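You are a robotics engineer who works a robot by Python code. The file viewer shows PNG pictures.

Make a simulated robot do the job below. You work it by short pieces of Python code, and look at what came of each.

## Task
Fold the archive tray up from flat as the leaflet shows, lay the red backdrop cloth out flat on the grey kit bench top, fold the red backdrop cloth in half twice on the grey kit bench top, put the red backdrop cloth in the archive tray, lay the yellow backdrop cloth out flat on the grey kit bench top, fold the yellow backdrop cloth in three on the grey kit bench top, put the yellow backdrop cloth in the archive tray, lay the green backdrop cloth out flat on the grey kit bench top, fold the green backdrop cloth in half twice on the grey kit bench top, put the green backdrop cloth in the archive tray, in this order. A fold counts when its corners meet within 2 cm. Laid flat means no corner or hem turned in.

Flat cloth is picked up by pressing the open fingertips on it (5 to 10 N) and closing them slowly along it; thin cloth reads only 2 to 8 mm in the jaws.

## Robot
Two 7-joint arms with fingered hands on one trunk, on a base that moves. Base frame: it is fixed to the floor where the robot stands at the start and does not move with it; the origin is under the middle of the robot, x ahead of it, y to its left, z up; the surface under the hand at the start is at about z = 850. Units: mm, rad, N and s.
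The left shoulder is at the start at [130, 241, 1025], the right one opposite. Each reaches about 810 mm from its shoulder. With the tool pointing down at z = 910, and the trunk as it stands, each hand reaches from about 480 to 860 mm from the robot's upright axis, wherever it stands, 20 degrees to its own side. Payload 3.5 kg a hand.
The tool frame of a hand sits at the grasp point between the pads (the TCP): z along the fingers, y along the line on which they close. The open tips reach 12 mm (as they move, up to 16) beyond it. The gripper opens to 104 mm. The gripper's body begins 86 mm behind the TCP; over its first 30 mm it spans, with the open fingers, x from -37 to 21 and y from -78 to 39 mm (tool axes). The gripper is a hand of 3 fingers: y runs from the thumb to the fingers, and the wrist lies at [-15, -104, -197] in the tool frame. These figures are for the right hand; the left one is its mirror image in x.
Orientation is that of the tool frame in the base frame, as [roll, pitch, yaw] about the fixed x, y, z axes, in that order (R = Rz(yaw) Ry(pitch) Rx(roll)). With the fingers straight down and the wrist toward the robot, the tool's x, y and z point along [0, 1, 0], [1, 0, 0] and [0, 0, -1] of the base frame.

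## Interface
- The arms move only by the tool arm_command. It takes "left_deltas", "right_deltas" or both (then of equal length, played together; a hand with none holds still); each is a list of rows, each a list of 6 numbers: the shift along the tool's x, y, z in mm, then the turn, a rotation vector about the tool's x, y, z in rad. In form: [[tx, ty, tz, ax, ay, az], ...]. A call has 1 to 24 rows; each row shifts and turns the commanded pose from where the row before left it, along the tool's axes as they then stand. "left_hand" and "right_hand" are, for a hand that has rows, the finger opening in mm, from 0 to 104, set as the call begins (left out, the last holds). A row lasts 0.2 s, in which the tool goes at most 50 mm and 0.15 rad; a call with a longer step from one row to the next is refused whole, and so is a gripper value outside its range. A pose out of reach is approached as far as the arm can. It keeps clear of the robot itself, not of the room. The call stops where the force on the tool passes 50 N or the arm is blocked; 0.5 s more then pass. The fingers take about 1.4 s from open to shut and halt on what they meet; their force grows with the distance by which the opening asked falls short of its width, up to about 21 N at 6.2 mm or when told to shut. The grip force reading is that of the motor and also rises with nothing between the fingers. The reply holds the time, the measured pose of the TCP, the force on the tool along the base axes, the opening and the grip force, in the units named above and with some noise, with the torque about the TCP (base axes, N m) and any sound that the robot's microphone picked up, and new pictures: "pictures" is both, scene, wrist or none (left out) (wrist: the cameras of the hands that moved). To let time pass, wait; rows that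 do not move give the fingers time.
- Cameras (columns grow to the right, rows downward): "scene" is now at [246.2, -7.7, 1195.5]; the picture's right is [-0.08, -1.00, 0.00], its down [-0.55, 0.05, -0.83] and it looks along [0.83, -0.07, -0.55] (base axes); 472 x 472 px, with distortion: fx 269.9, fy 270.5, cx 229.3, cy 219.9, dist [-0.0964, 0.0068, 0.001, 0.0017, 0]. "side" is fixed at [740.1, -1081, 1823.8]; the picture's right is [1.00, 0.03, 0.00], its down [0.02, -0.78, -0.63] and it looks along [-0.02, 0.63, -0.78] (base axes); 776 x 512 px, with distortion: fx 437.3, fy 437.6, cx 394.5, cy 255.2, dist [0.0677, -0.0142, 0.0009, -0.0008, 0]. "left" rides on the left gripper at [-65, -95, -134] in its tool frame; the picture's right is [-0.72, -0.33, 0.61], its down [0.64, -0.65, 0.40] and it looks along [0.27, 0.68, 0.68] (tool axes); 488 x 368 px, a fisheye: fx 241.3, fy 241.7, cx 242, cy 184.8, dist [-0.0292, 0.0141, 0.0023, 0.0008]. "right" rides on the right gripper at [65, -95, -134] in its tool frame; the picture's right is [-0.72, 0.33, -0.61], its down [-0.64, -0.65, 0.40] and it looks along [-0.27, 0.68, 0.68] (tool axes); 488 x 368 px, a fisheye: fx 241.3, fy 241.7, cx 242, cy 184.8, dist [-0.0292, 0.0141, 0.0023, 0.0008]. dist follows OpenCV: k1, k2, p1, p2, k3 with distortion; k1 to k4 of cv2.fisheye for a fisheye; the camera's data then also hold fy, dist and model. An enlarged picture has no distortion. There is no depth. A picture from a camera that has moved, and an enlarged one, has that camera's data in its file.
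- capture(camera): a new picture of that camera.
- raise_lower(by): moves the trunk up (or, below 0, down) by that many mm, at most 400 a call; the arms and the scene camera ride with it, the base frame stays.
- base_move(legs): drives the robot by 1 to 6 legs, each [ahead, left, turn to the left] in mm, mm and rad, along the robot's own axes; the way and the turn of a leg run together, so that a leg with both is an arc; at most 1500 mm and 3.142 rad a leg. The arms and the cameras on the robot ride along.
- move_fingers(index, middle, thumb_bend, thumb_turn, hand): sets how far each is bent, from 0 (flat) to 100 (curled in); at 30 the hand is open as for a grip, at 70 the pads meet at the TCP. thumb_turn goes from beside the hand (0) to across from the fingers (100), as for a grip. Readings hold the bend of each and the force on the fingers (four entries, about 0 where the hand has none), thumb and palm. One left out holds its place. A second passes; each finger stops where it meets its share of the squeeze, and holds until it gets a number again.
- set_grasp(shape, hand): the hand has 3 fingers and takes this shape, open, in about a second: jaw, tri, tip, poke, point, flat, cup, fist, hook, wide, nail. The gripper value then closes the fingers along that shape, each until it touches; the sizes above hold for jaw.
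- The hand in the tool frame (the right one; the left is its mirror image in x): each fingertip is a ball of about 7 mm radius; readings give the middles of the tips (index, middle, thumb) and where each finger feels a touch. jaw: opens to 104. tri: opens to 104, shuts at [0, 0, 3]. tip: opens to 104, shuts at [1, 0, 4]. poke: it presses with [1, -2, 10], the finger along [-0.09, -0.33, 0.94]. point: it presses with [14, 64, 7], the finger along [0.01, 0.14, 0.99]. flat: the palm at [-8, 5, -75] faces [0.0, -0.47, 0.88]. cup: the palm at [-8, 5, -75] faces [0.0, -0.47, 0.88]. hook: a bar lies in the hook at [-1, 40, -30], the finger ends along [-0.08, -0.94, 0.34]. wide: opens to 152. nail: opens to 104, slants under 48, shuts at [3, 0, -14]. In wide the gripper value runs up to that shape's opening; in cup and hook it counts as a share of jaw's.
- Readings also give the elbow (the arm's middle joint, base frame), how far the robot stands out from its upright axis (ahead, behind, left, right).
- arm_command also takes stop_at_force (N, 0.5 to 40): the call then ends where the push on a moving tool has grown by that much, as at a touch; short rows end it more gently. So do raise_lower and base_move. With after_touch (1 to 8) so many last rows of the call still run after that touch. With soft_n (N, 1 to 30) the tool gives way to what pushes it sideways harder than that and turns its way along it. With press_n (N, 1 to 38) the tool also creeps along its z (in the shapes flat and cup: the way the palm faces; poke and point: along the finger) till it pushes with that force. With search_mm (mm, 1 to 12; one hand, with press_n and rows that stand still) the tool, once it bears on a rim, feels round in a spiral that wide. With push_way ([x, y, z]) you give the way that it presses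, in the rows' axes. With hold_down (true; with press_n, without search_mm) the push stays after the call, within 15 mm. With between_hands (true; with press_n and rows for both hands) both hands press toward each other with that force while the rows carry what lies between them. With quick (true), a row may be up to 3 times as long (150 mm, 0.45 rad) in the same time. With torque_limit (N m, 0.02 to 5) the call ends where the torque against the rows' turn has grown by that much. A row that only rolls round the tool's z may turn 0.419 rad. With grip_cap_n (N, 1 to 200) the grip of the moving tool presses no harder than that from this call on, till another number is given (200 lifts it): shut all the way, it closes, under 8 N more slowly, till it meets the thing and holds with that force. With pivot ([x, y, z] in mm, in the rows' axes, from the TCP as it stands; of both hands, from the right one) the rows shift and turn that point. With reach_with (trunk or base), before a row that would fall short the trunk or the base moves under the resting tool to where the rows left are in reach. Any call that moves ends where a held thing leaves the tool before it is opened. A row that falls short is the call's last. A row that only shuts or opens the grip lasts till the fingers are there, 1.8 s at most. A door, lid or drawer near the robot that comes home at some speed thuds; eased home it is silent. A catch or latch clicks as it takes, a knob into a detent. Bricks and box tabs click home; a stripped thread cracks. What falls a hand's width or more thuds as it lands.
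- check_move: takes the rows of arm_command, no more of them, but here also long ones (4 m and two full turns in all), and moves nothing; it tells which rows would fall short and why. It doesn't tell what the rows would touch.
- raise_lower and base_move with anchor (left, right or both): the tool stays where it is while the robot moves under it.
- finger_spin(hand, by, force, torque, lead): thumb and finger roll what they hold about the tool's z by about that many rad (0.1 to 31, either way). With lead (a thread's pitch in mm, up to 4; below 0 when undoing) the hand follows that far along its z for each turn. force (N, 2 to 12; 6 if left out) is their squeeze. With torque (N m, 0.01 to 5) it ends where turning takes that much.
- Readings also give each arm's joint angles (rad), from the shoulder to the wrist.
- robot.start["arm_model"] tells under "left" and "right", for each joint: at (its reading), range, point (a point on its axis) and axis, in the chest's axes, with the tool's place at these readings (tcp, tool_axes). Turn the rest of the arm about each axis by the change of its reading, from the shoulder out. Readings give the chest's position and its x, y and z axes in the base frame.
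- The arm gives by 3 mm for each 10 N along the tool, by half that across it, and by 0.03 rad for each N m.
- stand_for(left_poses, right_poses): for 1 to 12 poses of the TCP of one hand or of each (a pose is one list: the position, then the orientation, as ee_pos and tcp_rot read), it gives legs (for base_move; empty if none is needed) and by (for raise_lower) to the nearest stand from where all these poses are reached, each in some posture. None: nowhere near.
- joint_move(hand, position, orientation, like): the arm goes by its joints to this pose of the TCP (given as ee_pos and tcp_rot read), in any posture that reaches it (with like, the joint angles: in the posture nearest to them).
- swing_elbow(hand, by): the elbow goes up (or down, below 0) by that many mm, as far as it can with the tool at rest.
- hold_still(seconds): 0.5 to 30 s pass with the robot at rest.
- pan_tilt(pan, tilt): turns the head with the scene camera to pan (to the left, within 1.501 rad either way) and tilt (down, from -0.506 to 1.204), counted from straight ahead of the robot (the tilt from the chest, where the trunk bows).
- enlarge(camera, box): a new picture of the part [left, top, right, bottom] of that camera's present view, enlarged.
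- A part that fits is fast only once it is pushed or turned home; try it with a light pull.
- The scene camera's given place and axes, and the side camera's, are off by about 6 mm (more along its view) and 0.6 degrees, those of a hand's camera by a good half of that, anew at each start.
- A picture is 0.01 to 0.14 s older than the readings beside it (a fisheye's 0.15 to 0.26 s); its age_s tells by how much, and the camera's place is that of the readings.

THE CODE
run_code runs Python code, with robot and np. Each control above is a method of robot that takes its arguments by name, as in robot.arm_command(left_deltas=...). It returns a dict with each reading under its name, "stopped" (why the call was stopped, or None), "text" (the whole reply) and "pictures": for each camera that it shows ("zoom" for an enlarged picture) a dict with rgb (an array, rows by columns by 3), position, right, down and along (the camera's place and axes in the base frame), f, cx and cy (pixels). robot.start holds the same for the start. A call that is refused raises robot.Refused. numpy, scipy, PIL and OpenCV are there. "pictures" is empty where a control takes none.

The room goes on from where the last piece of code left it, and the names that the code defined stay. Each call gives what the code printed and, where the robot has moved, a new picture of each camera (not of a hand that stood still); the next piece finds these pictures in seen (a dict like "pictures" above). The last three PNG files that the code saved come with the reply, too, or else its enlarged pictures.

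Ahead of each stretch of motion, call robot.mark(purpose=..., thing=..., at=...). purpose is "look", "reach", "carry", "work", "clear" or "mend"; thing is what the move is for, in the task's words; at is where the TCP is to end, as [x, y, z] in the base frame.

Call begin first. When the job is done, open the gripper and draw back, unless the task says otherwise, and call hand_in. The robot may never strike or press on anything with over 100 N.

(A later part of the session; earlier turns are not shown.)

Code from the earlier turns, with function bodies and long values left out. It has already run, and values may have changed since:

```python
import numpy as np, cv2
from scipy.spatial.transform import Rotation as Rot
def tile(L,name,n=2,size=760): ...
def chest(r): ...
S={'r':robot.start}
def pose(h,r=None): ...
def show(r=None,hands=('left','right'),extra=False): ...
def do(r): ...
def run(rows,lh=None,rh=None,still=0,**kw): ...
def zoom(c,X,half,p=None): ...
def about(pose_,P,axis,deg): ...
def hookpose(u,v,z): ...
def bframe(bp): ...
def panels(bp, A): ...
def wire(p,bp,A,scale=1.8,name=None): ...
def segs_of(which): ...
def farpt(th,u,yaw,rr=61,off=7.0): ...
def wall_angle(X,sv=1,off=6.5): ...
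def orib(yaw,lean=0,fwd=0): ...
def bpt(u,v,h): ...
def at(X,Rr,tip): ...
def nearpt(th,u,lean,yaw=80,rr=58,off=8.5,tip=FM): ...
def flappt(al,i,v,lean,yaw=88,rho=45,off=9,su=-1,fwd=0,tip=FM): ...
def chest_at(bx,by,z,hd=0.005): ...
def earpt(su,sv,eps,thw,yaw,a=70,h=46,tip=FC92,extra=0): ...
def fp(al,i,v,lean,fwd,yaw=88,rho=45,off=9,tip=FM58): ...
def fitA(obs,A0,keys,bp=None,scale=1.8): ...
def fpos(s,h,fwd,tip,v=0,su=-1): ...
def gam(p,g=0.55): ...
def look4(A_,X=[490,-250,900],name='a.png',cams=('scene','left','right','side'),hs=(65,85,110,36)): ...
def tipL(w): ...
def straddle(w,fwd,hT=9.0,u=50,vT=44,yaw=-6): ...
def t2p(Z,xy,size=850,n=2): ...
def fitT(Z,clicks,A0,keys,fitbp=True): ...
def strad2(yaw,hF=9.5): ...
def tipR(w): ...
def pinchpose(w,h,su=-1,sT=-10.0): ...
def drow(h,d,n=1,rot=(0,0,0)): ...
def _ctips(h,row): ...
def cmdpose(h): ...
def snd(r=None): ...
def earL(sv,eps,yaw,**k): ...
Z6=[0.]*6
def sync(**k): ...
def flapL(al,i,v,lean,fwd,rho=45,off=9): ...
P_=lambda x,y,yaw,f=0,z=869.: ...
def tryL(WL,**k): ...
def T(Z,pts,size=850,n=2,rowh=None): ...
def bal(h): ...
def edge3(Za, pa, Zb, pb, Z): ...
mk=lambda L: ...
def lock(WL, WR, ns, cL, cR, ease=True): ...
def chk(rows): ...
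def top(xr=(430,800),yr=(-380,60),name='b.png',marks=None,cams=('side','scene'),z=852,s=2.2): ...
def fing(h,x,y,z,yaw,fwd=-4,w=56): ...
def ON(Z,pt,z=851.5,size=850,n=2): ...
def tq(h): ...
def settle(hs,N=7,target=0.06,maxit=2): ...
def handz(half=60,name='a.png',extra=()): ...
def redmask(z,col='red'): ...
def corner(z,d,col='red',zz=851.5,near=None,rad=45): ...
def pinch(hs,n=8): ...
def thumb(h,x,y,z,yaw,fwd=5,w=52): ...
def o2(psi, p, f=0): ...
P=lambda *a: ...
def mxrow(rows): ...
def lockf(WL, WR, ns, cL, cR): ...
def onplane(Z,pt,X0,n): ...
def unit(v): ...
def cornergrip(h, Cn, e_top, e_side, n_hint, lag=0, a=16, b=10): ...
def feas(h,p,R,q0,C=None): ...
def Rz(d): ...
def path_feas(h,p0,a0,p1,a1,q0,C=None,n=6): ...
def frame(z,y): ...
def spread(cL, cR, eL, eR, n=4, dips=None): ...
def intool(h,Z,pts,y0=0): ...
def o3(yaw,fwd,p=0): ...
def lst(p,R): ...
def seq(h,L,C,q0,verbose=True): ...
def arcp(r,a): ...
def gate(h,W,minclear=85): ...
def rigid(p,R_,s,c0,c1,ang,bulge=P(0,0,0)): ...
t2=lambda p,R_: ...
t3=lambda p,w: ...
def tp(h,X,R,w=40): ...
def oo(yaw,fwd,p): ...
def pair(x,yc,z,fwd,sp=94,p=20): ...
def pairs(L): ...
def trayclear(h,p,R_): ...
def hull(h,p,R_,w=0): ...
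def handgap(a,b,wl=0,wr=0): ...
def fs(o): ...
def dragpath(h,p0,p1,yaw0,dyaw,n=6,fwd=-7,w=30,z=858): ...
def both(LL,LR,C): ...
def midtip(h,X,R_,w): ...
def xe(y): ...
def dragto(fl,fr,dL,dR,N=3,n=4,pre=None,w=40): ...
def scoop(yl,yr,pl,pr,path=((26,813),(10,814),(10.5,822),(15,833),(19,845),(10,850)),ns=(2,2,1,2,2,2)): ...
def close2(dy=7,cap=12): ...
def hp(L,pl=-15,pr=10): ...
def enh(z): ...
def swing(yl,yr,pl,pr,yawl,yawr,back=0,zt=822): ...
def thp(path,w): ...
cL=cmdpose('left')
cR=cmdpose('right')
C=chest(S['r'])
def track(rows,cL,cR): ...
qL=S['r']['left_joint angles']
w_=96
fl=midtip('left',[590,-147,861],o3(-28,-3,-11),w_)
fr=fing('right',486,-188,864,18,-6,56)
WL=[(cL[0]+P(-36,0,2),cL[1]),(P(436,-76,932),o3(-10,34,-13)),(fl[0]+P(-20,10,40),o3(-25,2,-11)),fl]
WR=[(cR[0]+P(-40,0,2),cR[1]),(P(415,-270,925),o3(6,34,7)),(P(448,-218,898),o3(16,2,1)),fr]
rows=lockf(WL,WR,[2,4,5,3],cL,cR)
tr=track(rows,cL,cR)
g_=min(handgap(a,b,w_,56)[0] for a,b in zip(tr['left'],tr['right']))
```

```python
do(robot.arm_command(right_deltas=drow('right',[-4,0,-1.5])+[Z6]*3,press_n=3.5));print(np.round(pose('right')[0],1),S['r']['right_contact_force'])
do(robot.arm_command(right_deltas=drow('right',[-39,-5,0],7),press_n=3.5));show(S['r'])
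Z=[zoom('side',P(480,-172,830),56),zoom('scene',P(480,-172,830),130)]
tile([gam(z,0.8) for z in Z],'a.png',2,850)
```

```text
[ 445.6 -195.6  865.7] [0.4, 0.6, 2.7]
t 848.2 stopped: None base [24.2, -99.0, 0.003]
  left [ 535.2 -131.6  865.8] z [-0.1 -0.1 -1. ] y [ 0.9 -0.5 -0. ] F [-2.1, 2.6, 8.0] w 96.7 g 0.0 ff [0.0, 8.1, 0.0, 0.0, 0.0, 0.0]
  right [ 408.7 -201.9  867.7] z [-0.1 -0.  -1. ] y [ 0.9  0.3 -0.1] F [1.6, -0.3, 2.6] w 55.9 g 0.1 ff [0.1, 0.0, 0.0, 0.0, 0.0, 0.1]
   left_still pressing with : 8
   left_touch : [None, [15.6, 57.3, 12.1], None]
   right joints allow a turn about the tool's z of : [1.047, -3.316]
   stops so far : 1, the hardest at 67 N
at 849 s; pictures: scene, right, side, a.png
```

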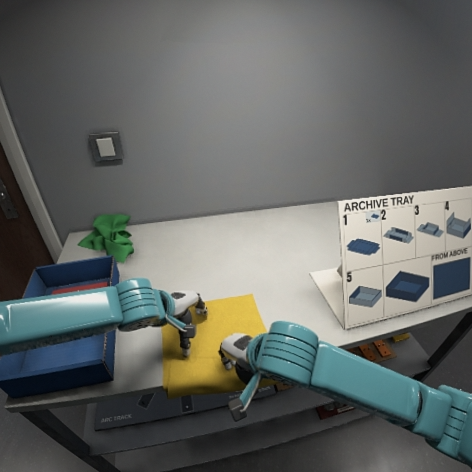

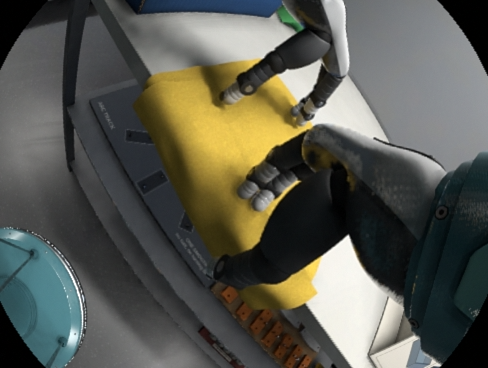

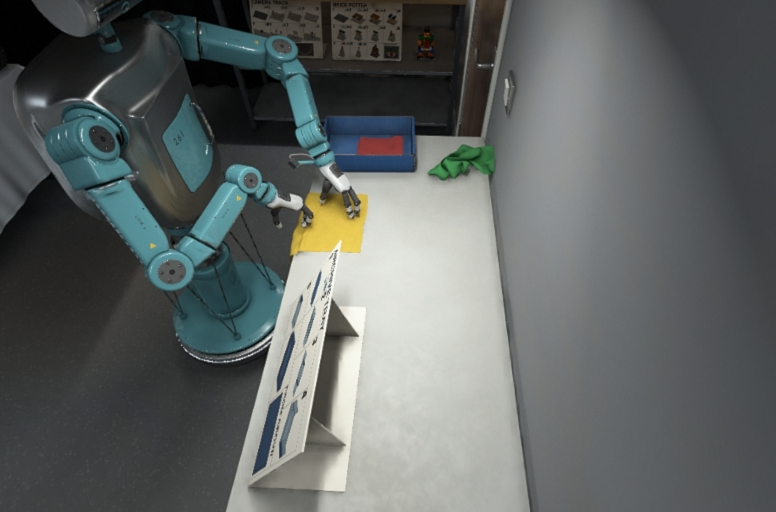

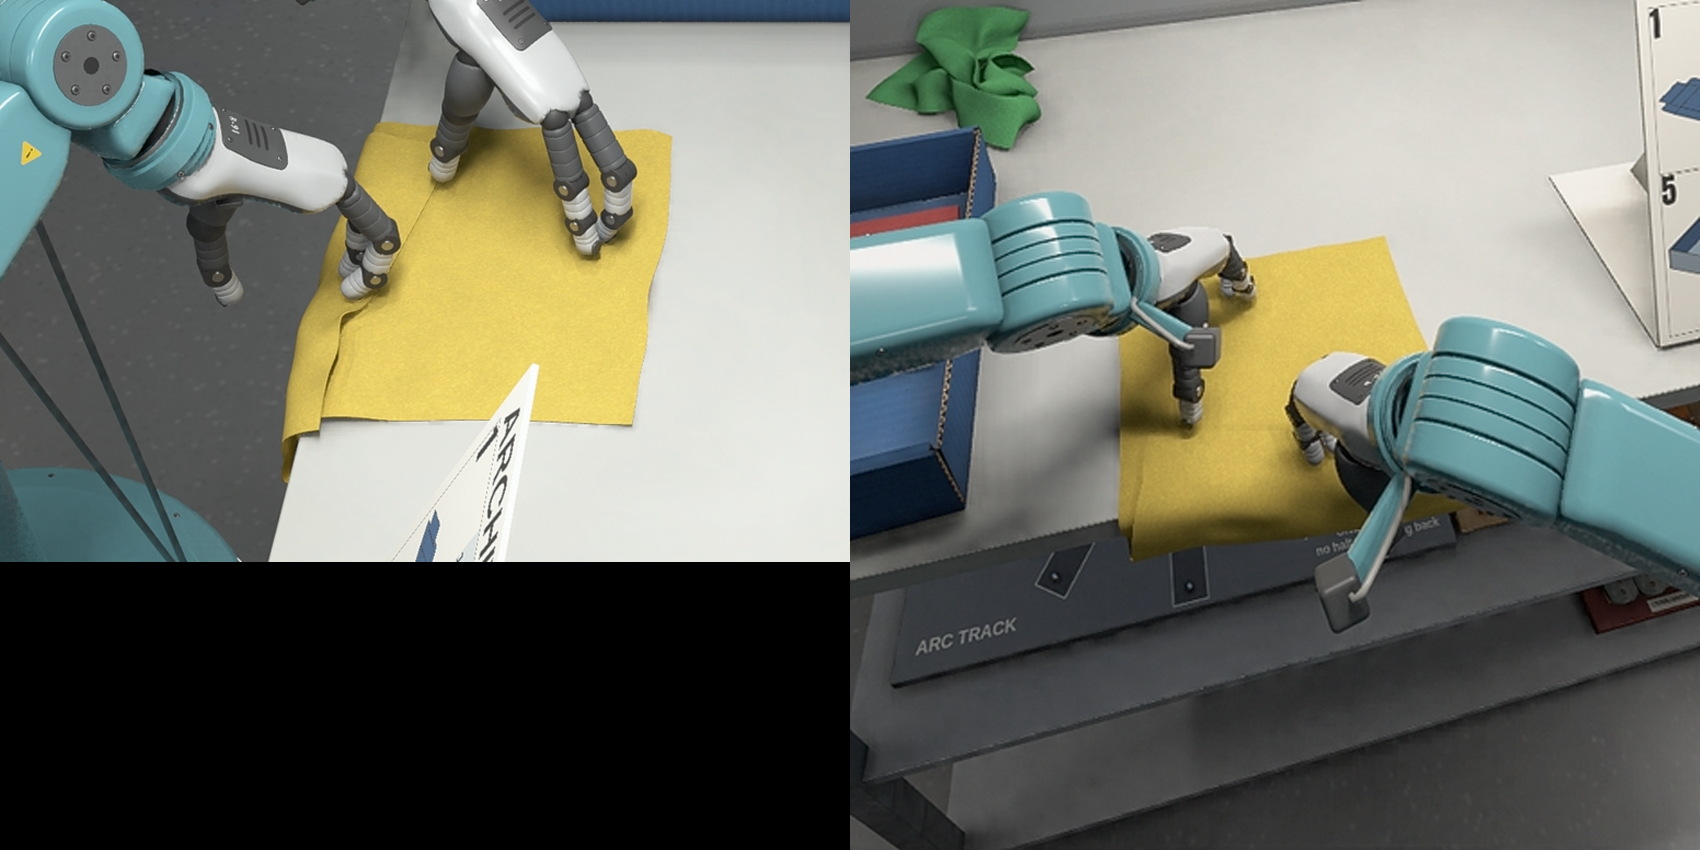

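```python
cR=cmdpose('right');fl=cmdpose('left')
fr=midtip('right',[586,-268,861.5],o3(20,-3,6),96)
WR=[(cR[0]+P(-13,-2,1),cR[1]),(cR[0]+P(-8,-12,24),cR[1]),(P(470,-262,900),o3(20,-4,3)),(fr[0]+P(-8,-2,16),fr[1]),fr]
rows=lockf(None,WR,[2,2,3,3,2],None,cR);tr=track(rows,None,cR)
g_=min(handgap(fl,b,96,96)[0] for b in tr['right']);print(g_)
if g_>20 and gate('right',WR+[(fr[0]+P(125,0,0),fr[1])]) and chk(rows):
    run(rows,rh=96);show(S['r'])
    Z=[zoom('side',P(480,-172,830),56),zoom('scene',P(480,-172,830),130)]
    tile([gam(z,0.8) for z in Z],'a.png',2,850)
    ZZ=top((370,680),(-340,-20),s=2.6)
```

```text
63.0
right [(0.0, 0.0, 0.29, 4.0, 278.0), (0.0, 0.0, 0.24, 4.0, 270.0), (0.0, 0.0, 0.43, 4.0, 206.0), (0.0, 0.0, 0.68, 4.0, 167.0), (0.0, 0.0, 0.75, 4.0, 163.0), (0.0, 0.0, 0.74, 2.0, 126.0)]
12 rows [(np.float64(35.2), np.float64(0.03))] every row is in reach
right fingertips at the last pose, as now bent (base frame): [[562.0, -259.0, 864.0], [567.0, -276.0, 863.0], [497.0, -289.0, 868.0]]
t 851.7 stopped: None base [24.1, -99.0, 0.003]
  left [ 535.5 -131.5  865.7] z [-0.1 -0.1 -1. ] y [ 0.9 -0.5 -0. ] F [-1.9, 2.4, 7.2] w 96.4 g 0.1 ff [0.1, 7.0, 0.0, 0.1, 0.1, 0.0]
  right [ 531.6 -277.2  871.1] z [-0.1  0.1 -1. ] y [ 0.9  0.3 -0.1] F [0.6, 0.1, 0.0] w 95.0 g 0.0 ff [0.0, 0.0, 0.0, 0.0, 0.0, 0.1]
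   left_still pressing with : 8
   left_touch : [None, [15.2, 56.7, 12.5], None]
   right joints allow a turn about the tool's z of : [1.396, -1.92]
   stops so far : 1, the hardest at 67 N
at 852 s; pictures: scene, right, side, a.png, b.png
```

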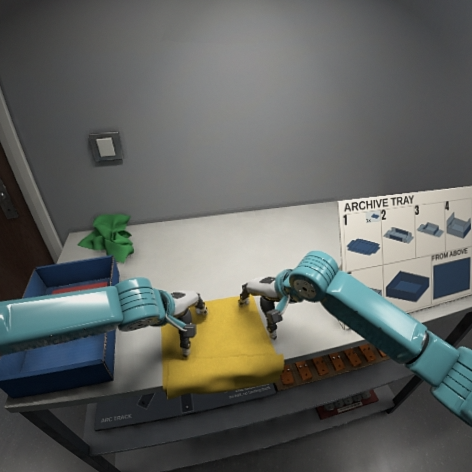

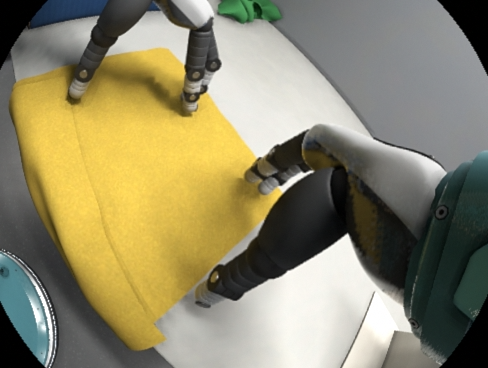

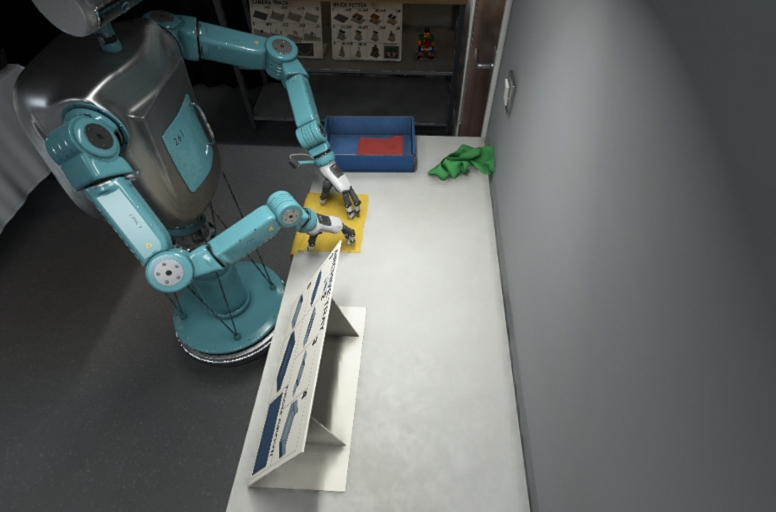

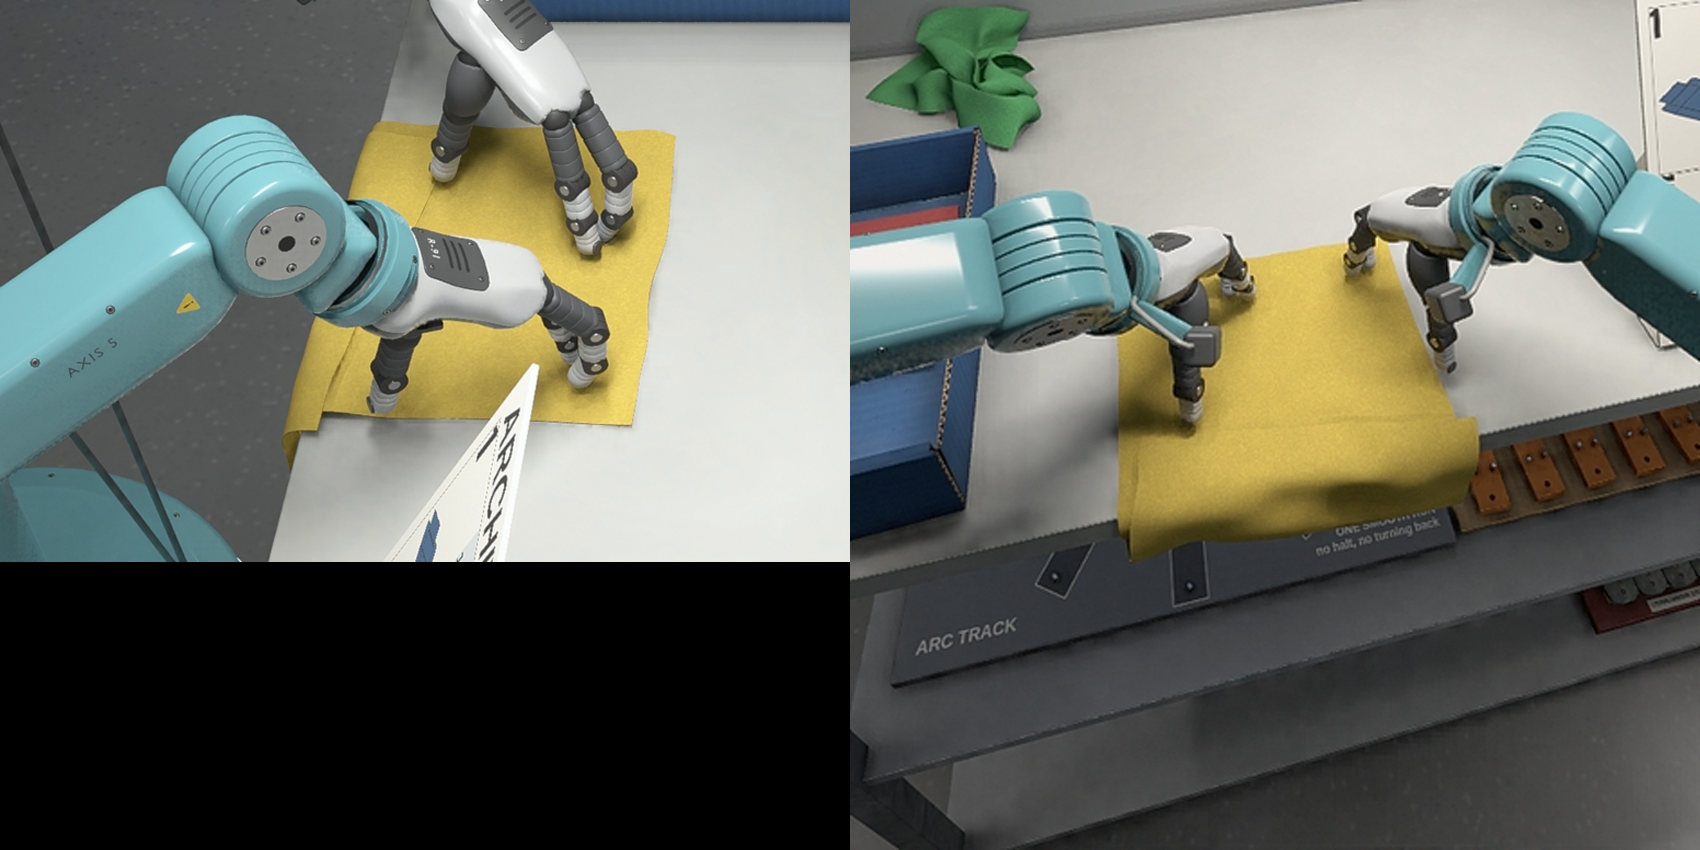

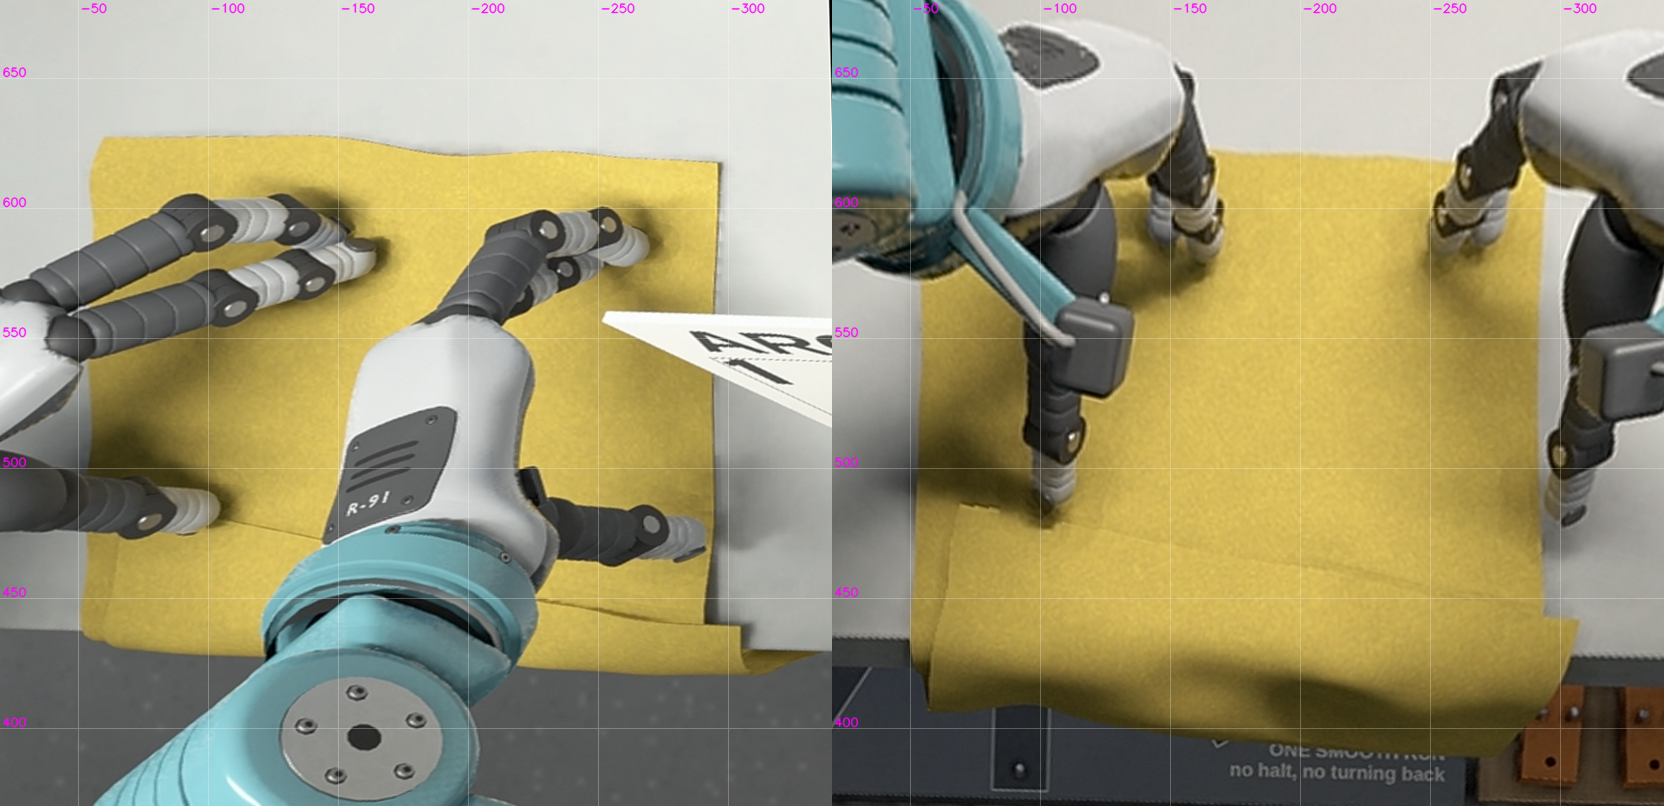

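```python
do(robot.arm_command(right_deltas=[Z6]*4,press_n=6,hold_down=True))
cL=cmdpose('left');cR=cmdpose('right')
fl=fing('left',466,-105,864,-24,-6,56)
WL=[(cL[0]+P(-2,1,20),cL[1]),(P(470,-105,896),o3(-25,-5,-4)),fl]
rows=lockf(WL,None,[2,3,3],cL,None)
fr=midtip('right',[592,-166,861.5],o3(28,-3,11),96)
print(handgap(fl,fr,56,96))
r2=rows['left']+[list(fl[1].T@P(-20,8,0))+[0,0,0]]*2
t=robot.check_move(left_deltas=[[float(x) for x in r_] for r_ in r2])['text'];print(t[:200])
if 'every row' in t and handgap(fl,fr,56,96)[0]>20:
    run(rows,lh=56)
    do(robot.arm_command(left_deltas=[Z6]*4,press_n=4,hold_down=True))
    cR=cmdpose('right');WR=[(cR[0]+P(0,6,16),cR[1]),(fr[0]+P(0,-10,16),fr[1]),fr]
    rows=lockf(None,WR,[2,3,2],None,cR)
    assert gate('right',WR+[(fr[0]+P(127,0,0),fr[1])]) and chk(rows)
    run(rows);do(robot.arm_command(right_deltas=[Z6]*4,press_n=8,hold_down=True));show(S['r'])
    ZZ=top((370,680),(-340,-20),s=2.6)
```

```text
(75.2, 9, 3)
every row is in reach
left fingertips at the last pose, as now bent (base frame): [[440.0, -105.0, 862.0], [448.0, -90.0, 863.0], [342.0, -55.0, 874.0]]
right [(0.0, 0.0, 0.73, 4.0, 171.0), (0.0, 0.0, 0.76, 6.0, 201.0), (0.0, 0.0, 0.79, 2.0, 204.0), (0.0, 0.0, 0.51, 2.0, 183.0)]
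7 rows [(np.float64(34.9), np.float64(0.077))] every row is in reach
right fingertips at the last pose, as now bent (base frame): [[584.0, -152.0, 865.0], [593.0, -166.0, 863.0], [489.0, -209.0, 871.0]]
t 860.1 stopped: None base [24.1, -99.0, 0.003]
  left [432.8 -92.6 865.6] z [-0.1  0.  -1. ] y [ 0.9 -0.4 -0.1] F [1.1, -0.8, 4.2] w 55.3 g 0.1 ff [0.0, 0.1, 0.0, 0.1, 0.1, 0.0]
  right [ 538.  -181.2  865.8] z [-0.1  0.1 -1. ] y [ 0.9  0.5 -0. ] F [0.2, -1.7, 7.8] w 94.6 g 0.1 ff [0.0, 1.5, 0.0, 0.1, 0.0, 0.0]
   left_mean force : [0.85, 0.9, 4.38]
   left_still pressing with : 4
   right_mean force : [-0.41, -1.14, 4.81]
   right_still pressing with : 8
   right_touch : [None, [-15.1, 55.4, 12.1], None]
   right joints allow a turn about the tool's z of : [2.269, -1.396]
   stops so far : 1, the hardest at 67 N
at 860 s; pictures: scene, right, left, side, b.png
```

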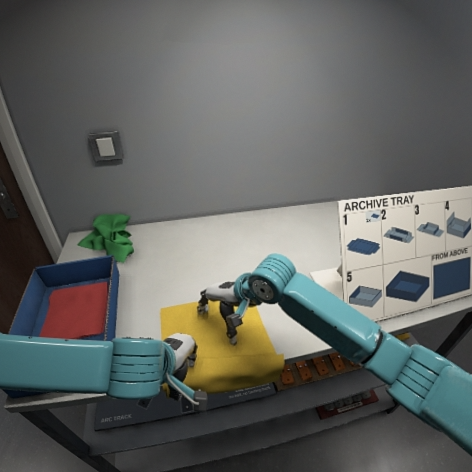

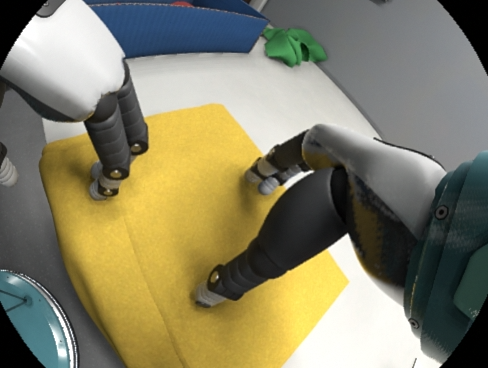

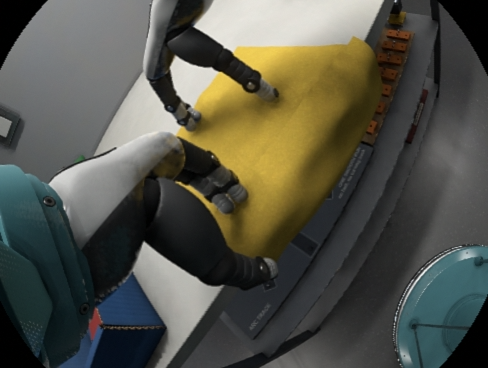

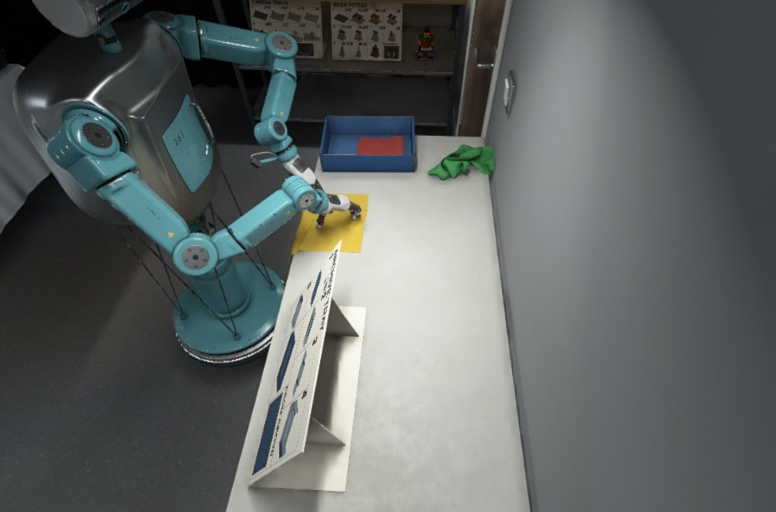

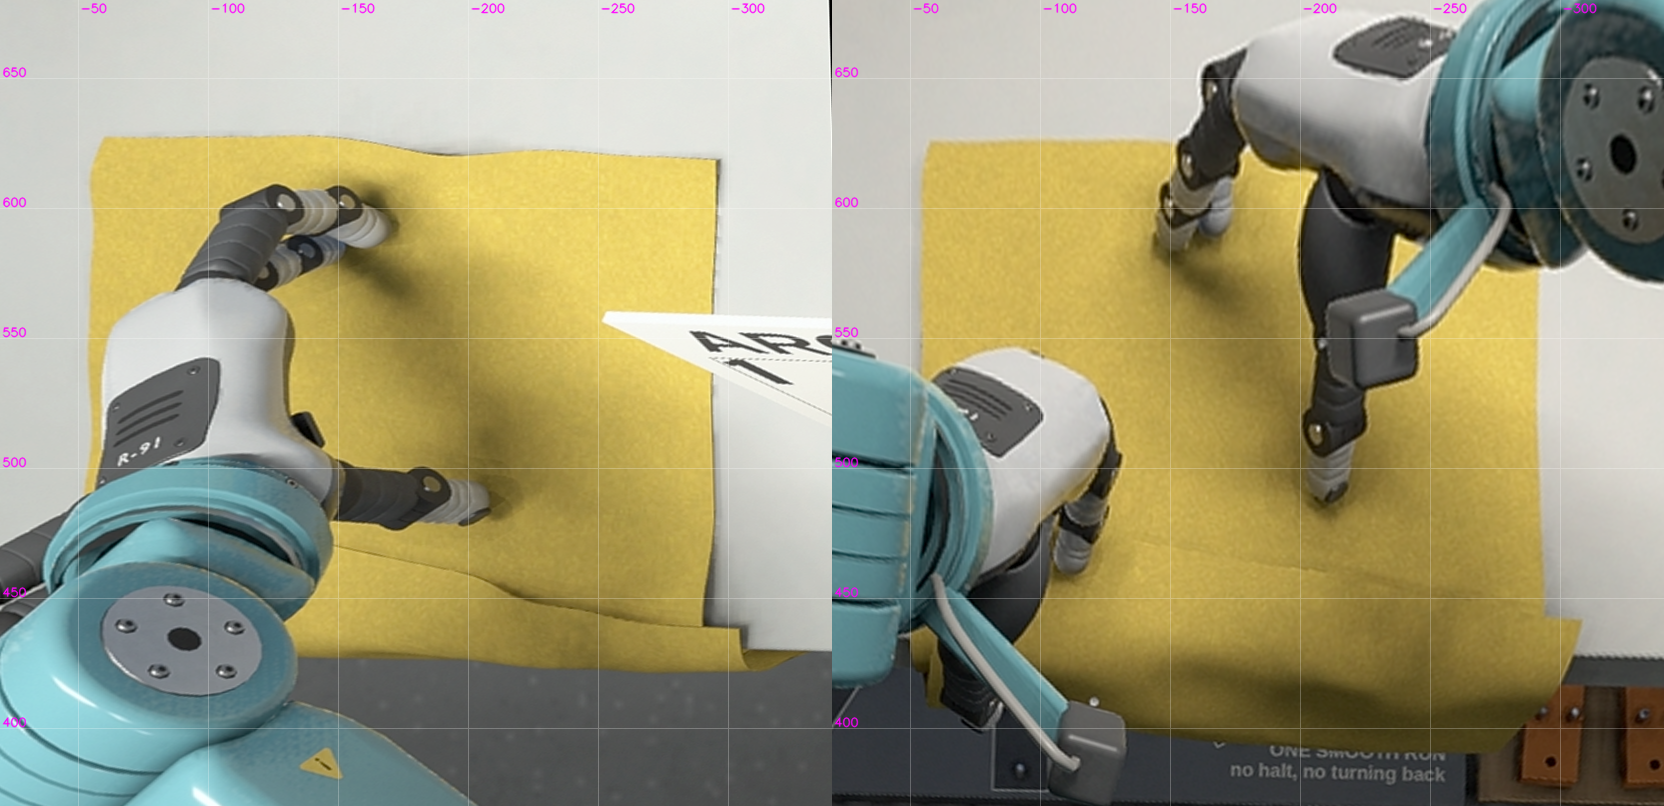

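```python
do(robot.arm_command(left_deltas=drow('left',[-32,13,0],6)+drow('left',[-13,4,-5],6),press_n=3));show(S['r'])
Z=[zoom('side',P(480,-172,830),56),zoom('scene',P(480,-172,830),130),zoom('right',P(450,-110,850),90),zoom('left',P(440,-170,840),130)]
tile([gam(z,0.8) for z in Z],'a.png',2,850)
```

```text
t 863.0 stopped: None base [24.1, -99.0, 0.003]
  left [388.6 -75.8 859.2] z [-0.1  0.  -1. ] y [ 0.9 -0.4 -0.1] F [0.2, 0.2, 1.0] w 55.5 g 0.0 ff [0.0, 0.0, 0.0, 0.0, 0.1, 0.0]
  right [ 538.2 -183.6  867. ] z [-0.1  0.1 -1. ] y [ 0.9  0.5 -0. ] F [-1.3, -1.7, 6.3] w 95.6 g 0.1 ff [0.0, 1.1, 0.1, 0.0, 0.0, 0.1]
   right_still pressing with : 8
   right_touch : [None, [-15.5, 57.5, 12.2], None]
   left joints allow a turn about the tool's z of : [0.873, -1.745]
   stops so far : 1, the hardest at 67 N
at 864 s; pictures: scene, left, side, a.png
```

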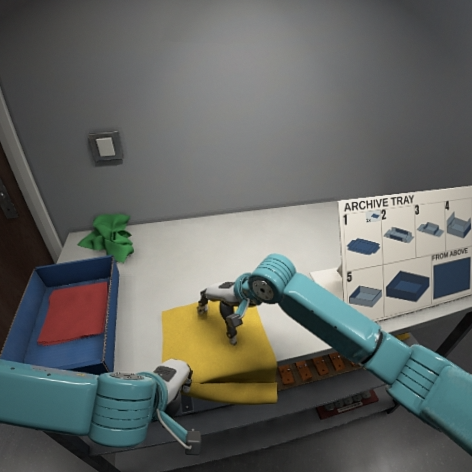

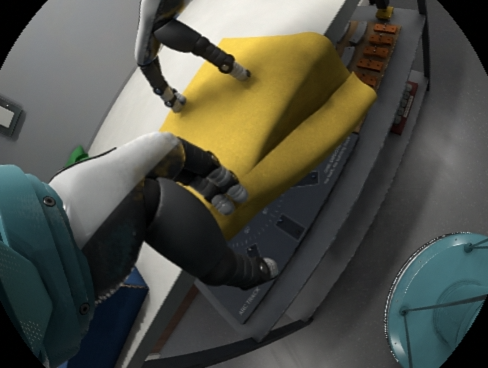

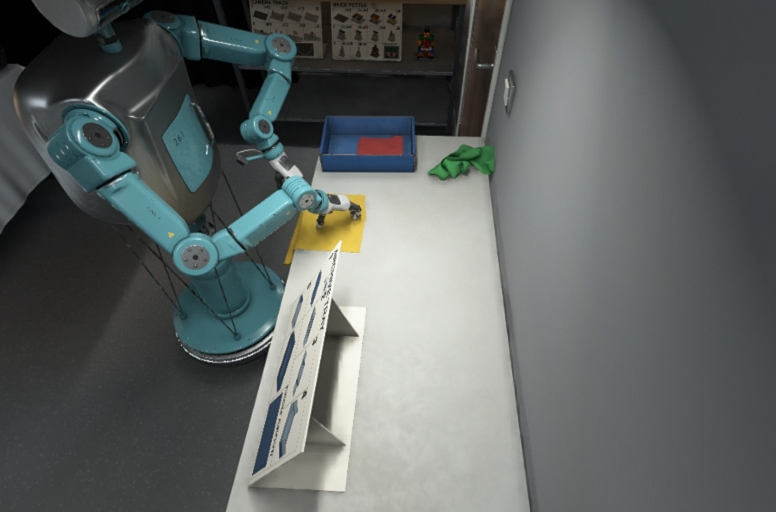

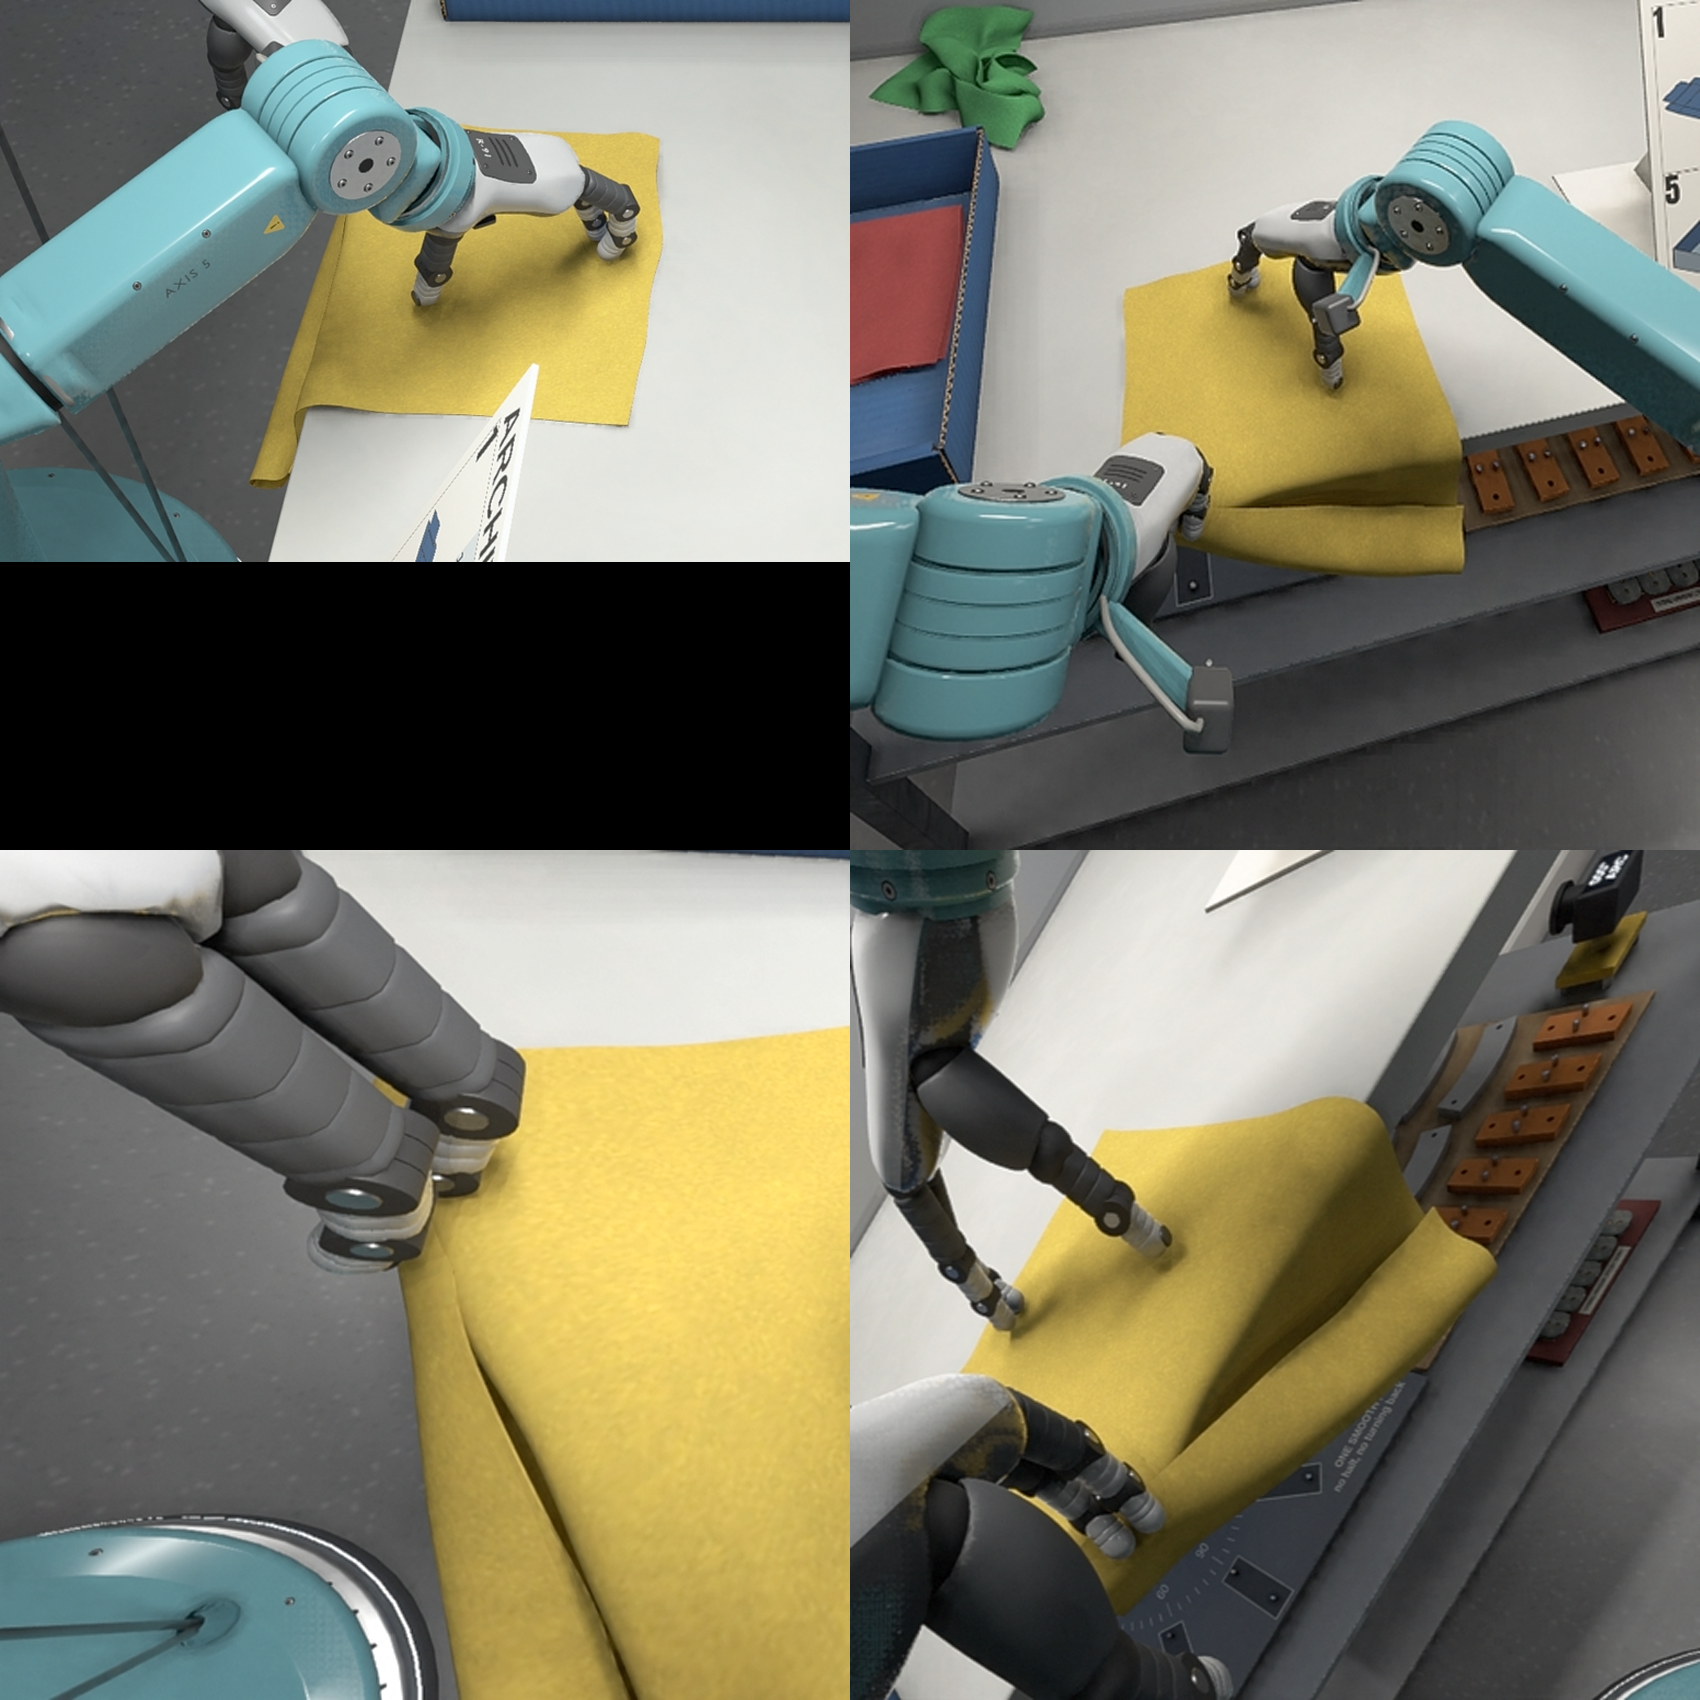

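```python
cL=cmdpose('left');fr=cmdpose('right')
fl=midtip('left',[588,-72,861.5],o3(-26,-3,-13),96)
WL=[(cL[0]+P(-11,4,-7),cL[1]),(cL[0]+P(-16,8,4),cL[1]),(cL[0]+P(0,12,36),o3(-24,-6,-2))]
rows=lockf(WL,None,[2,2,2],cL,None);print(handgap(fl,fr,96,96))
if chk(rows):
    run(rows);show(S['r'])
    Z=[zoom('side',P(480,-172,830),56),zoom('scene',P(480,-172,830),130),zoom('right',P(450,-110,850),90),zoom('left',P(440,-170,840),130)]
    tile([gam(z,0.8) for z in Z],'a.png',2,850)
    ZZ=top((370,680),(-340,-20),s=2.6)
```

```text
(48.9, 1, 1)
6 rows [(np.float64(22.4), np.float64(0.024))] every row is in reach
left fingertips at the last pose, as now bent (base frame): [[416.0, -83.0, 889.0], [423.0, -68.0, 888.0], [355.0, -50.0, 897.0]]
t 865.3 stopped: None base [24.1, -99.0, 0.003]
  left [388.  -62.5 896.3] z [-0.1  0.  -1. ] y [ 0.9 -0.4 -0.1] F [0.1, -0.4, -0.2] w 55.0 g 0.1 ff [0.0, 0.0, 0.0, 0.1, 0.0, 0.0]
  right [ 539.4 -181.9  865.6] z [-0.1  0.1 -1. ] y [ 0.9  0.5 -0. ] F [-2.0, -1.6, 8.7] w 95.4 g 0.0 ff [0.1, 1.4, 0.0, 0.0, 0.1, 0.1]
   right_still pressing with : 8
   right_touch : [None, [-15.0, 56.7, 12.1], None]
   left joints allow a turn about the tool's z of : [0.873, -1.745]
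   stops so far : 1, the hardest at 67 N
at 867 s; pictures: scene, left, side, a.png, b.png
```

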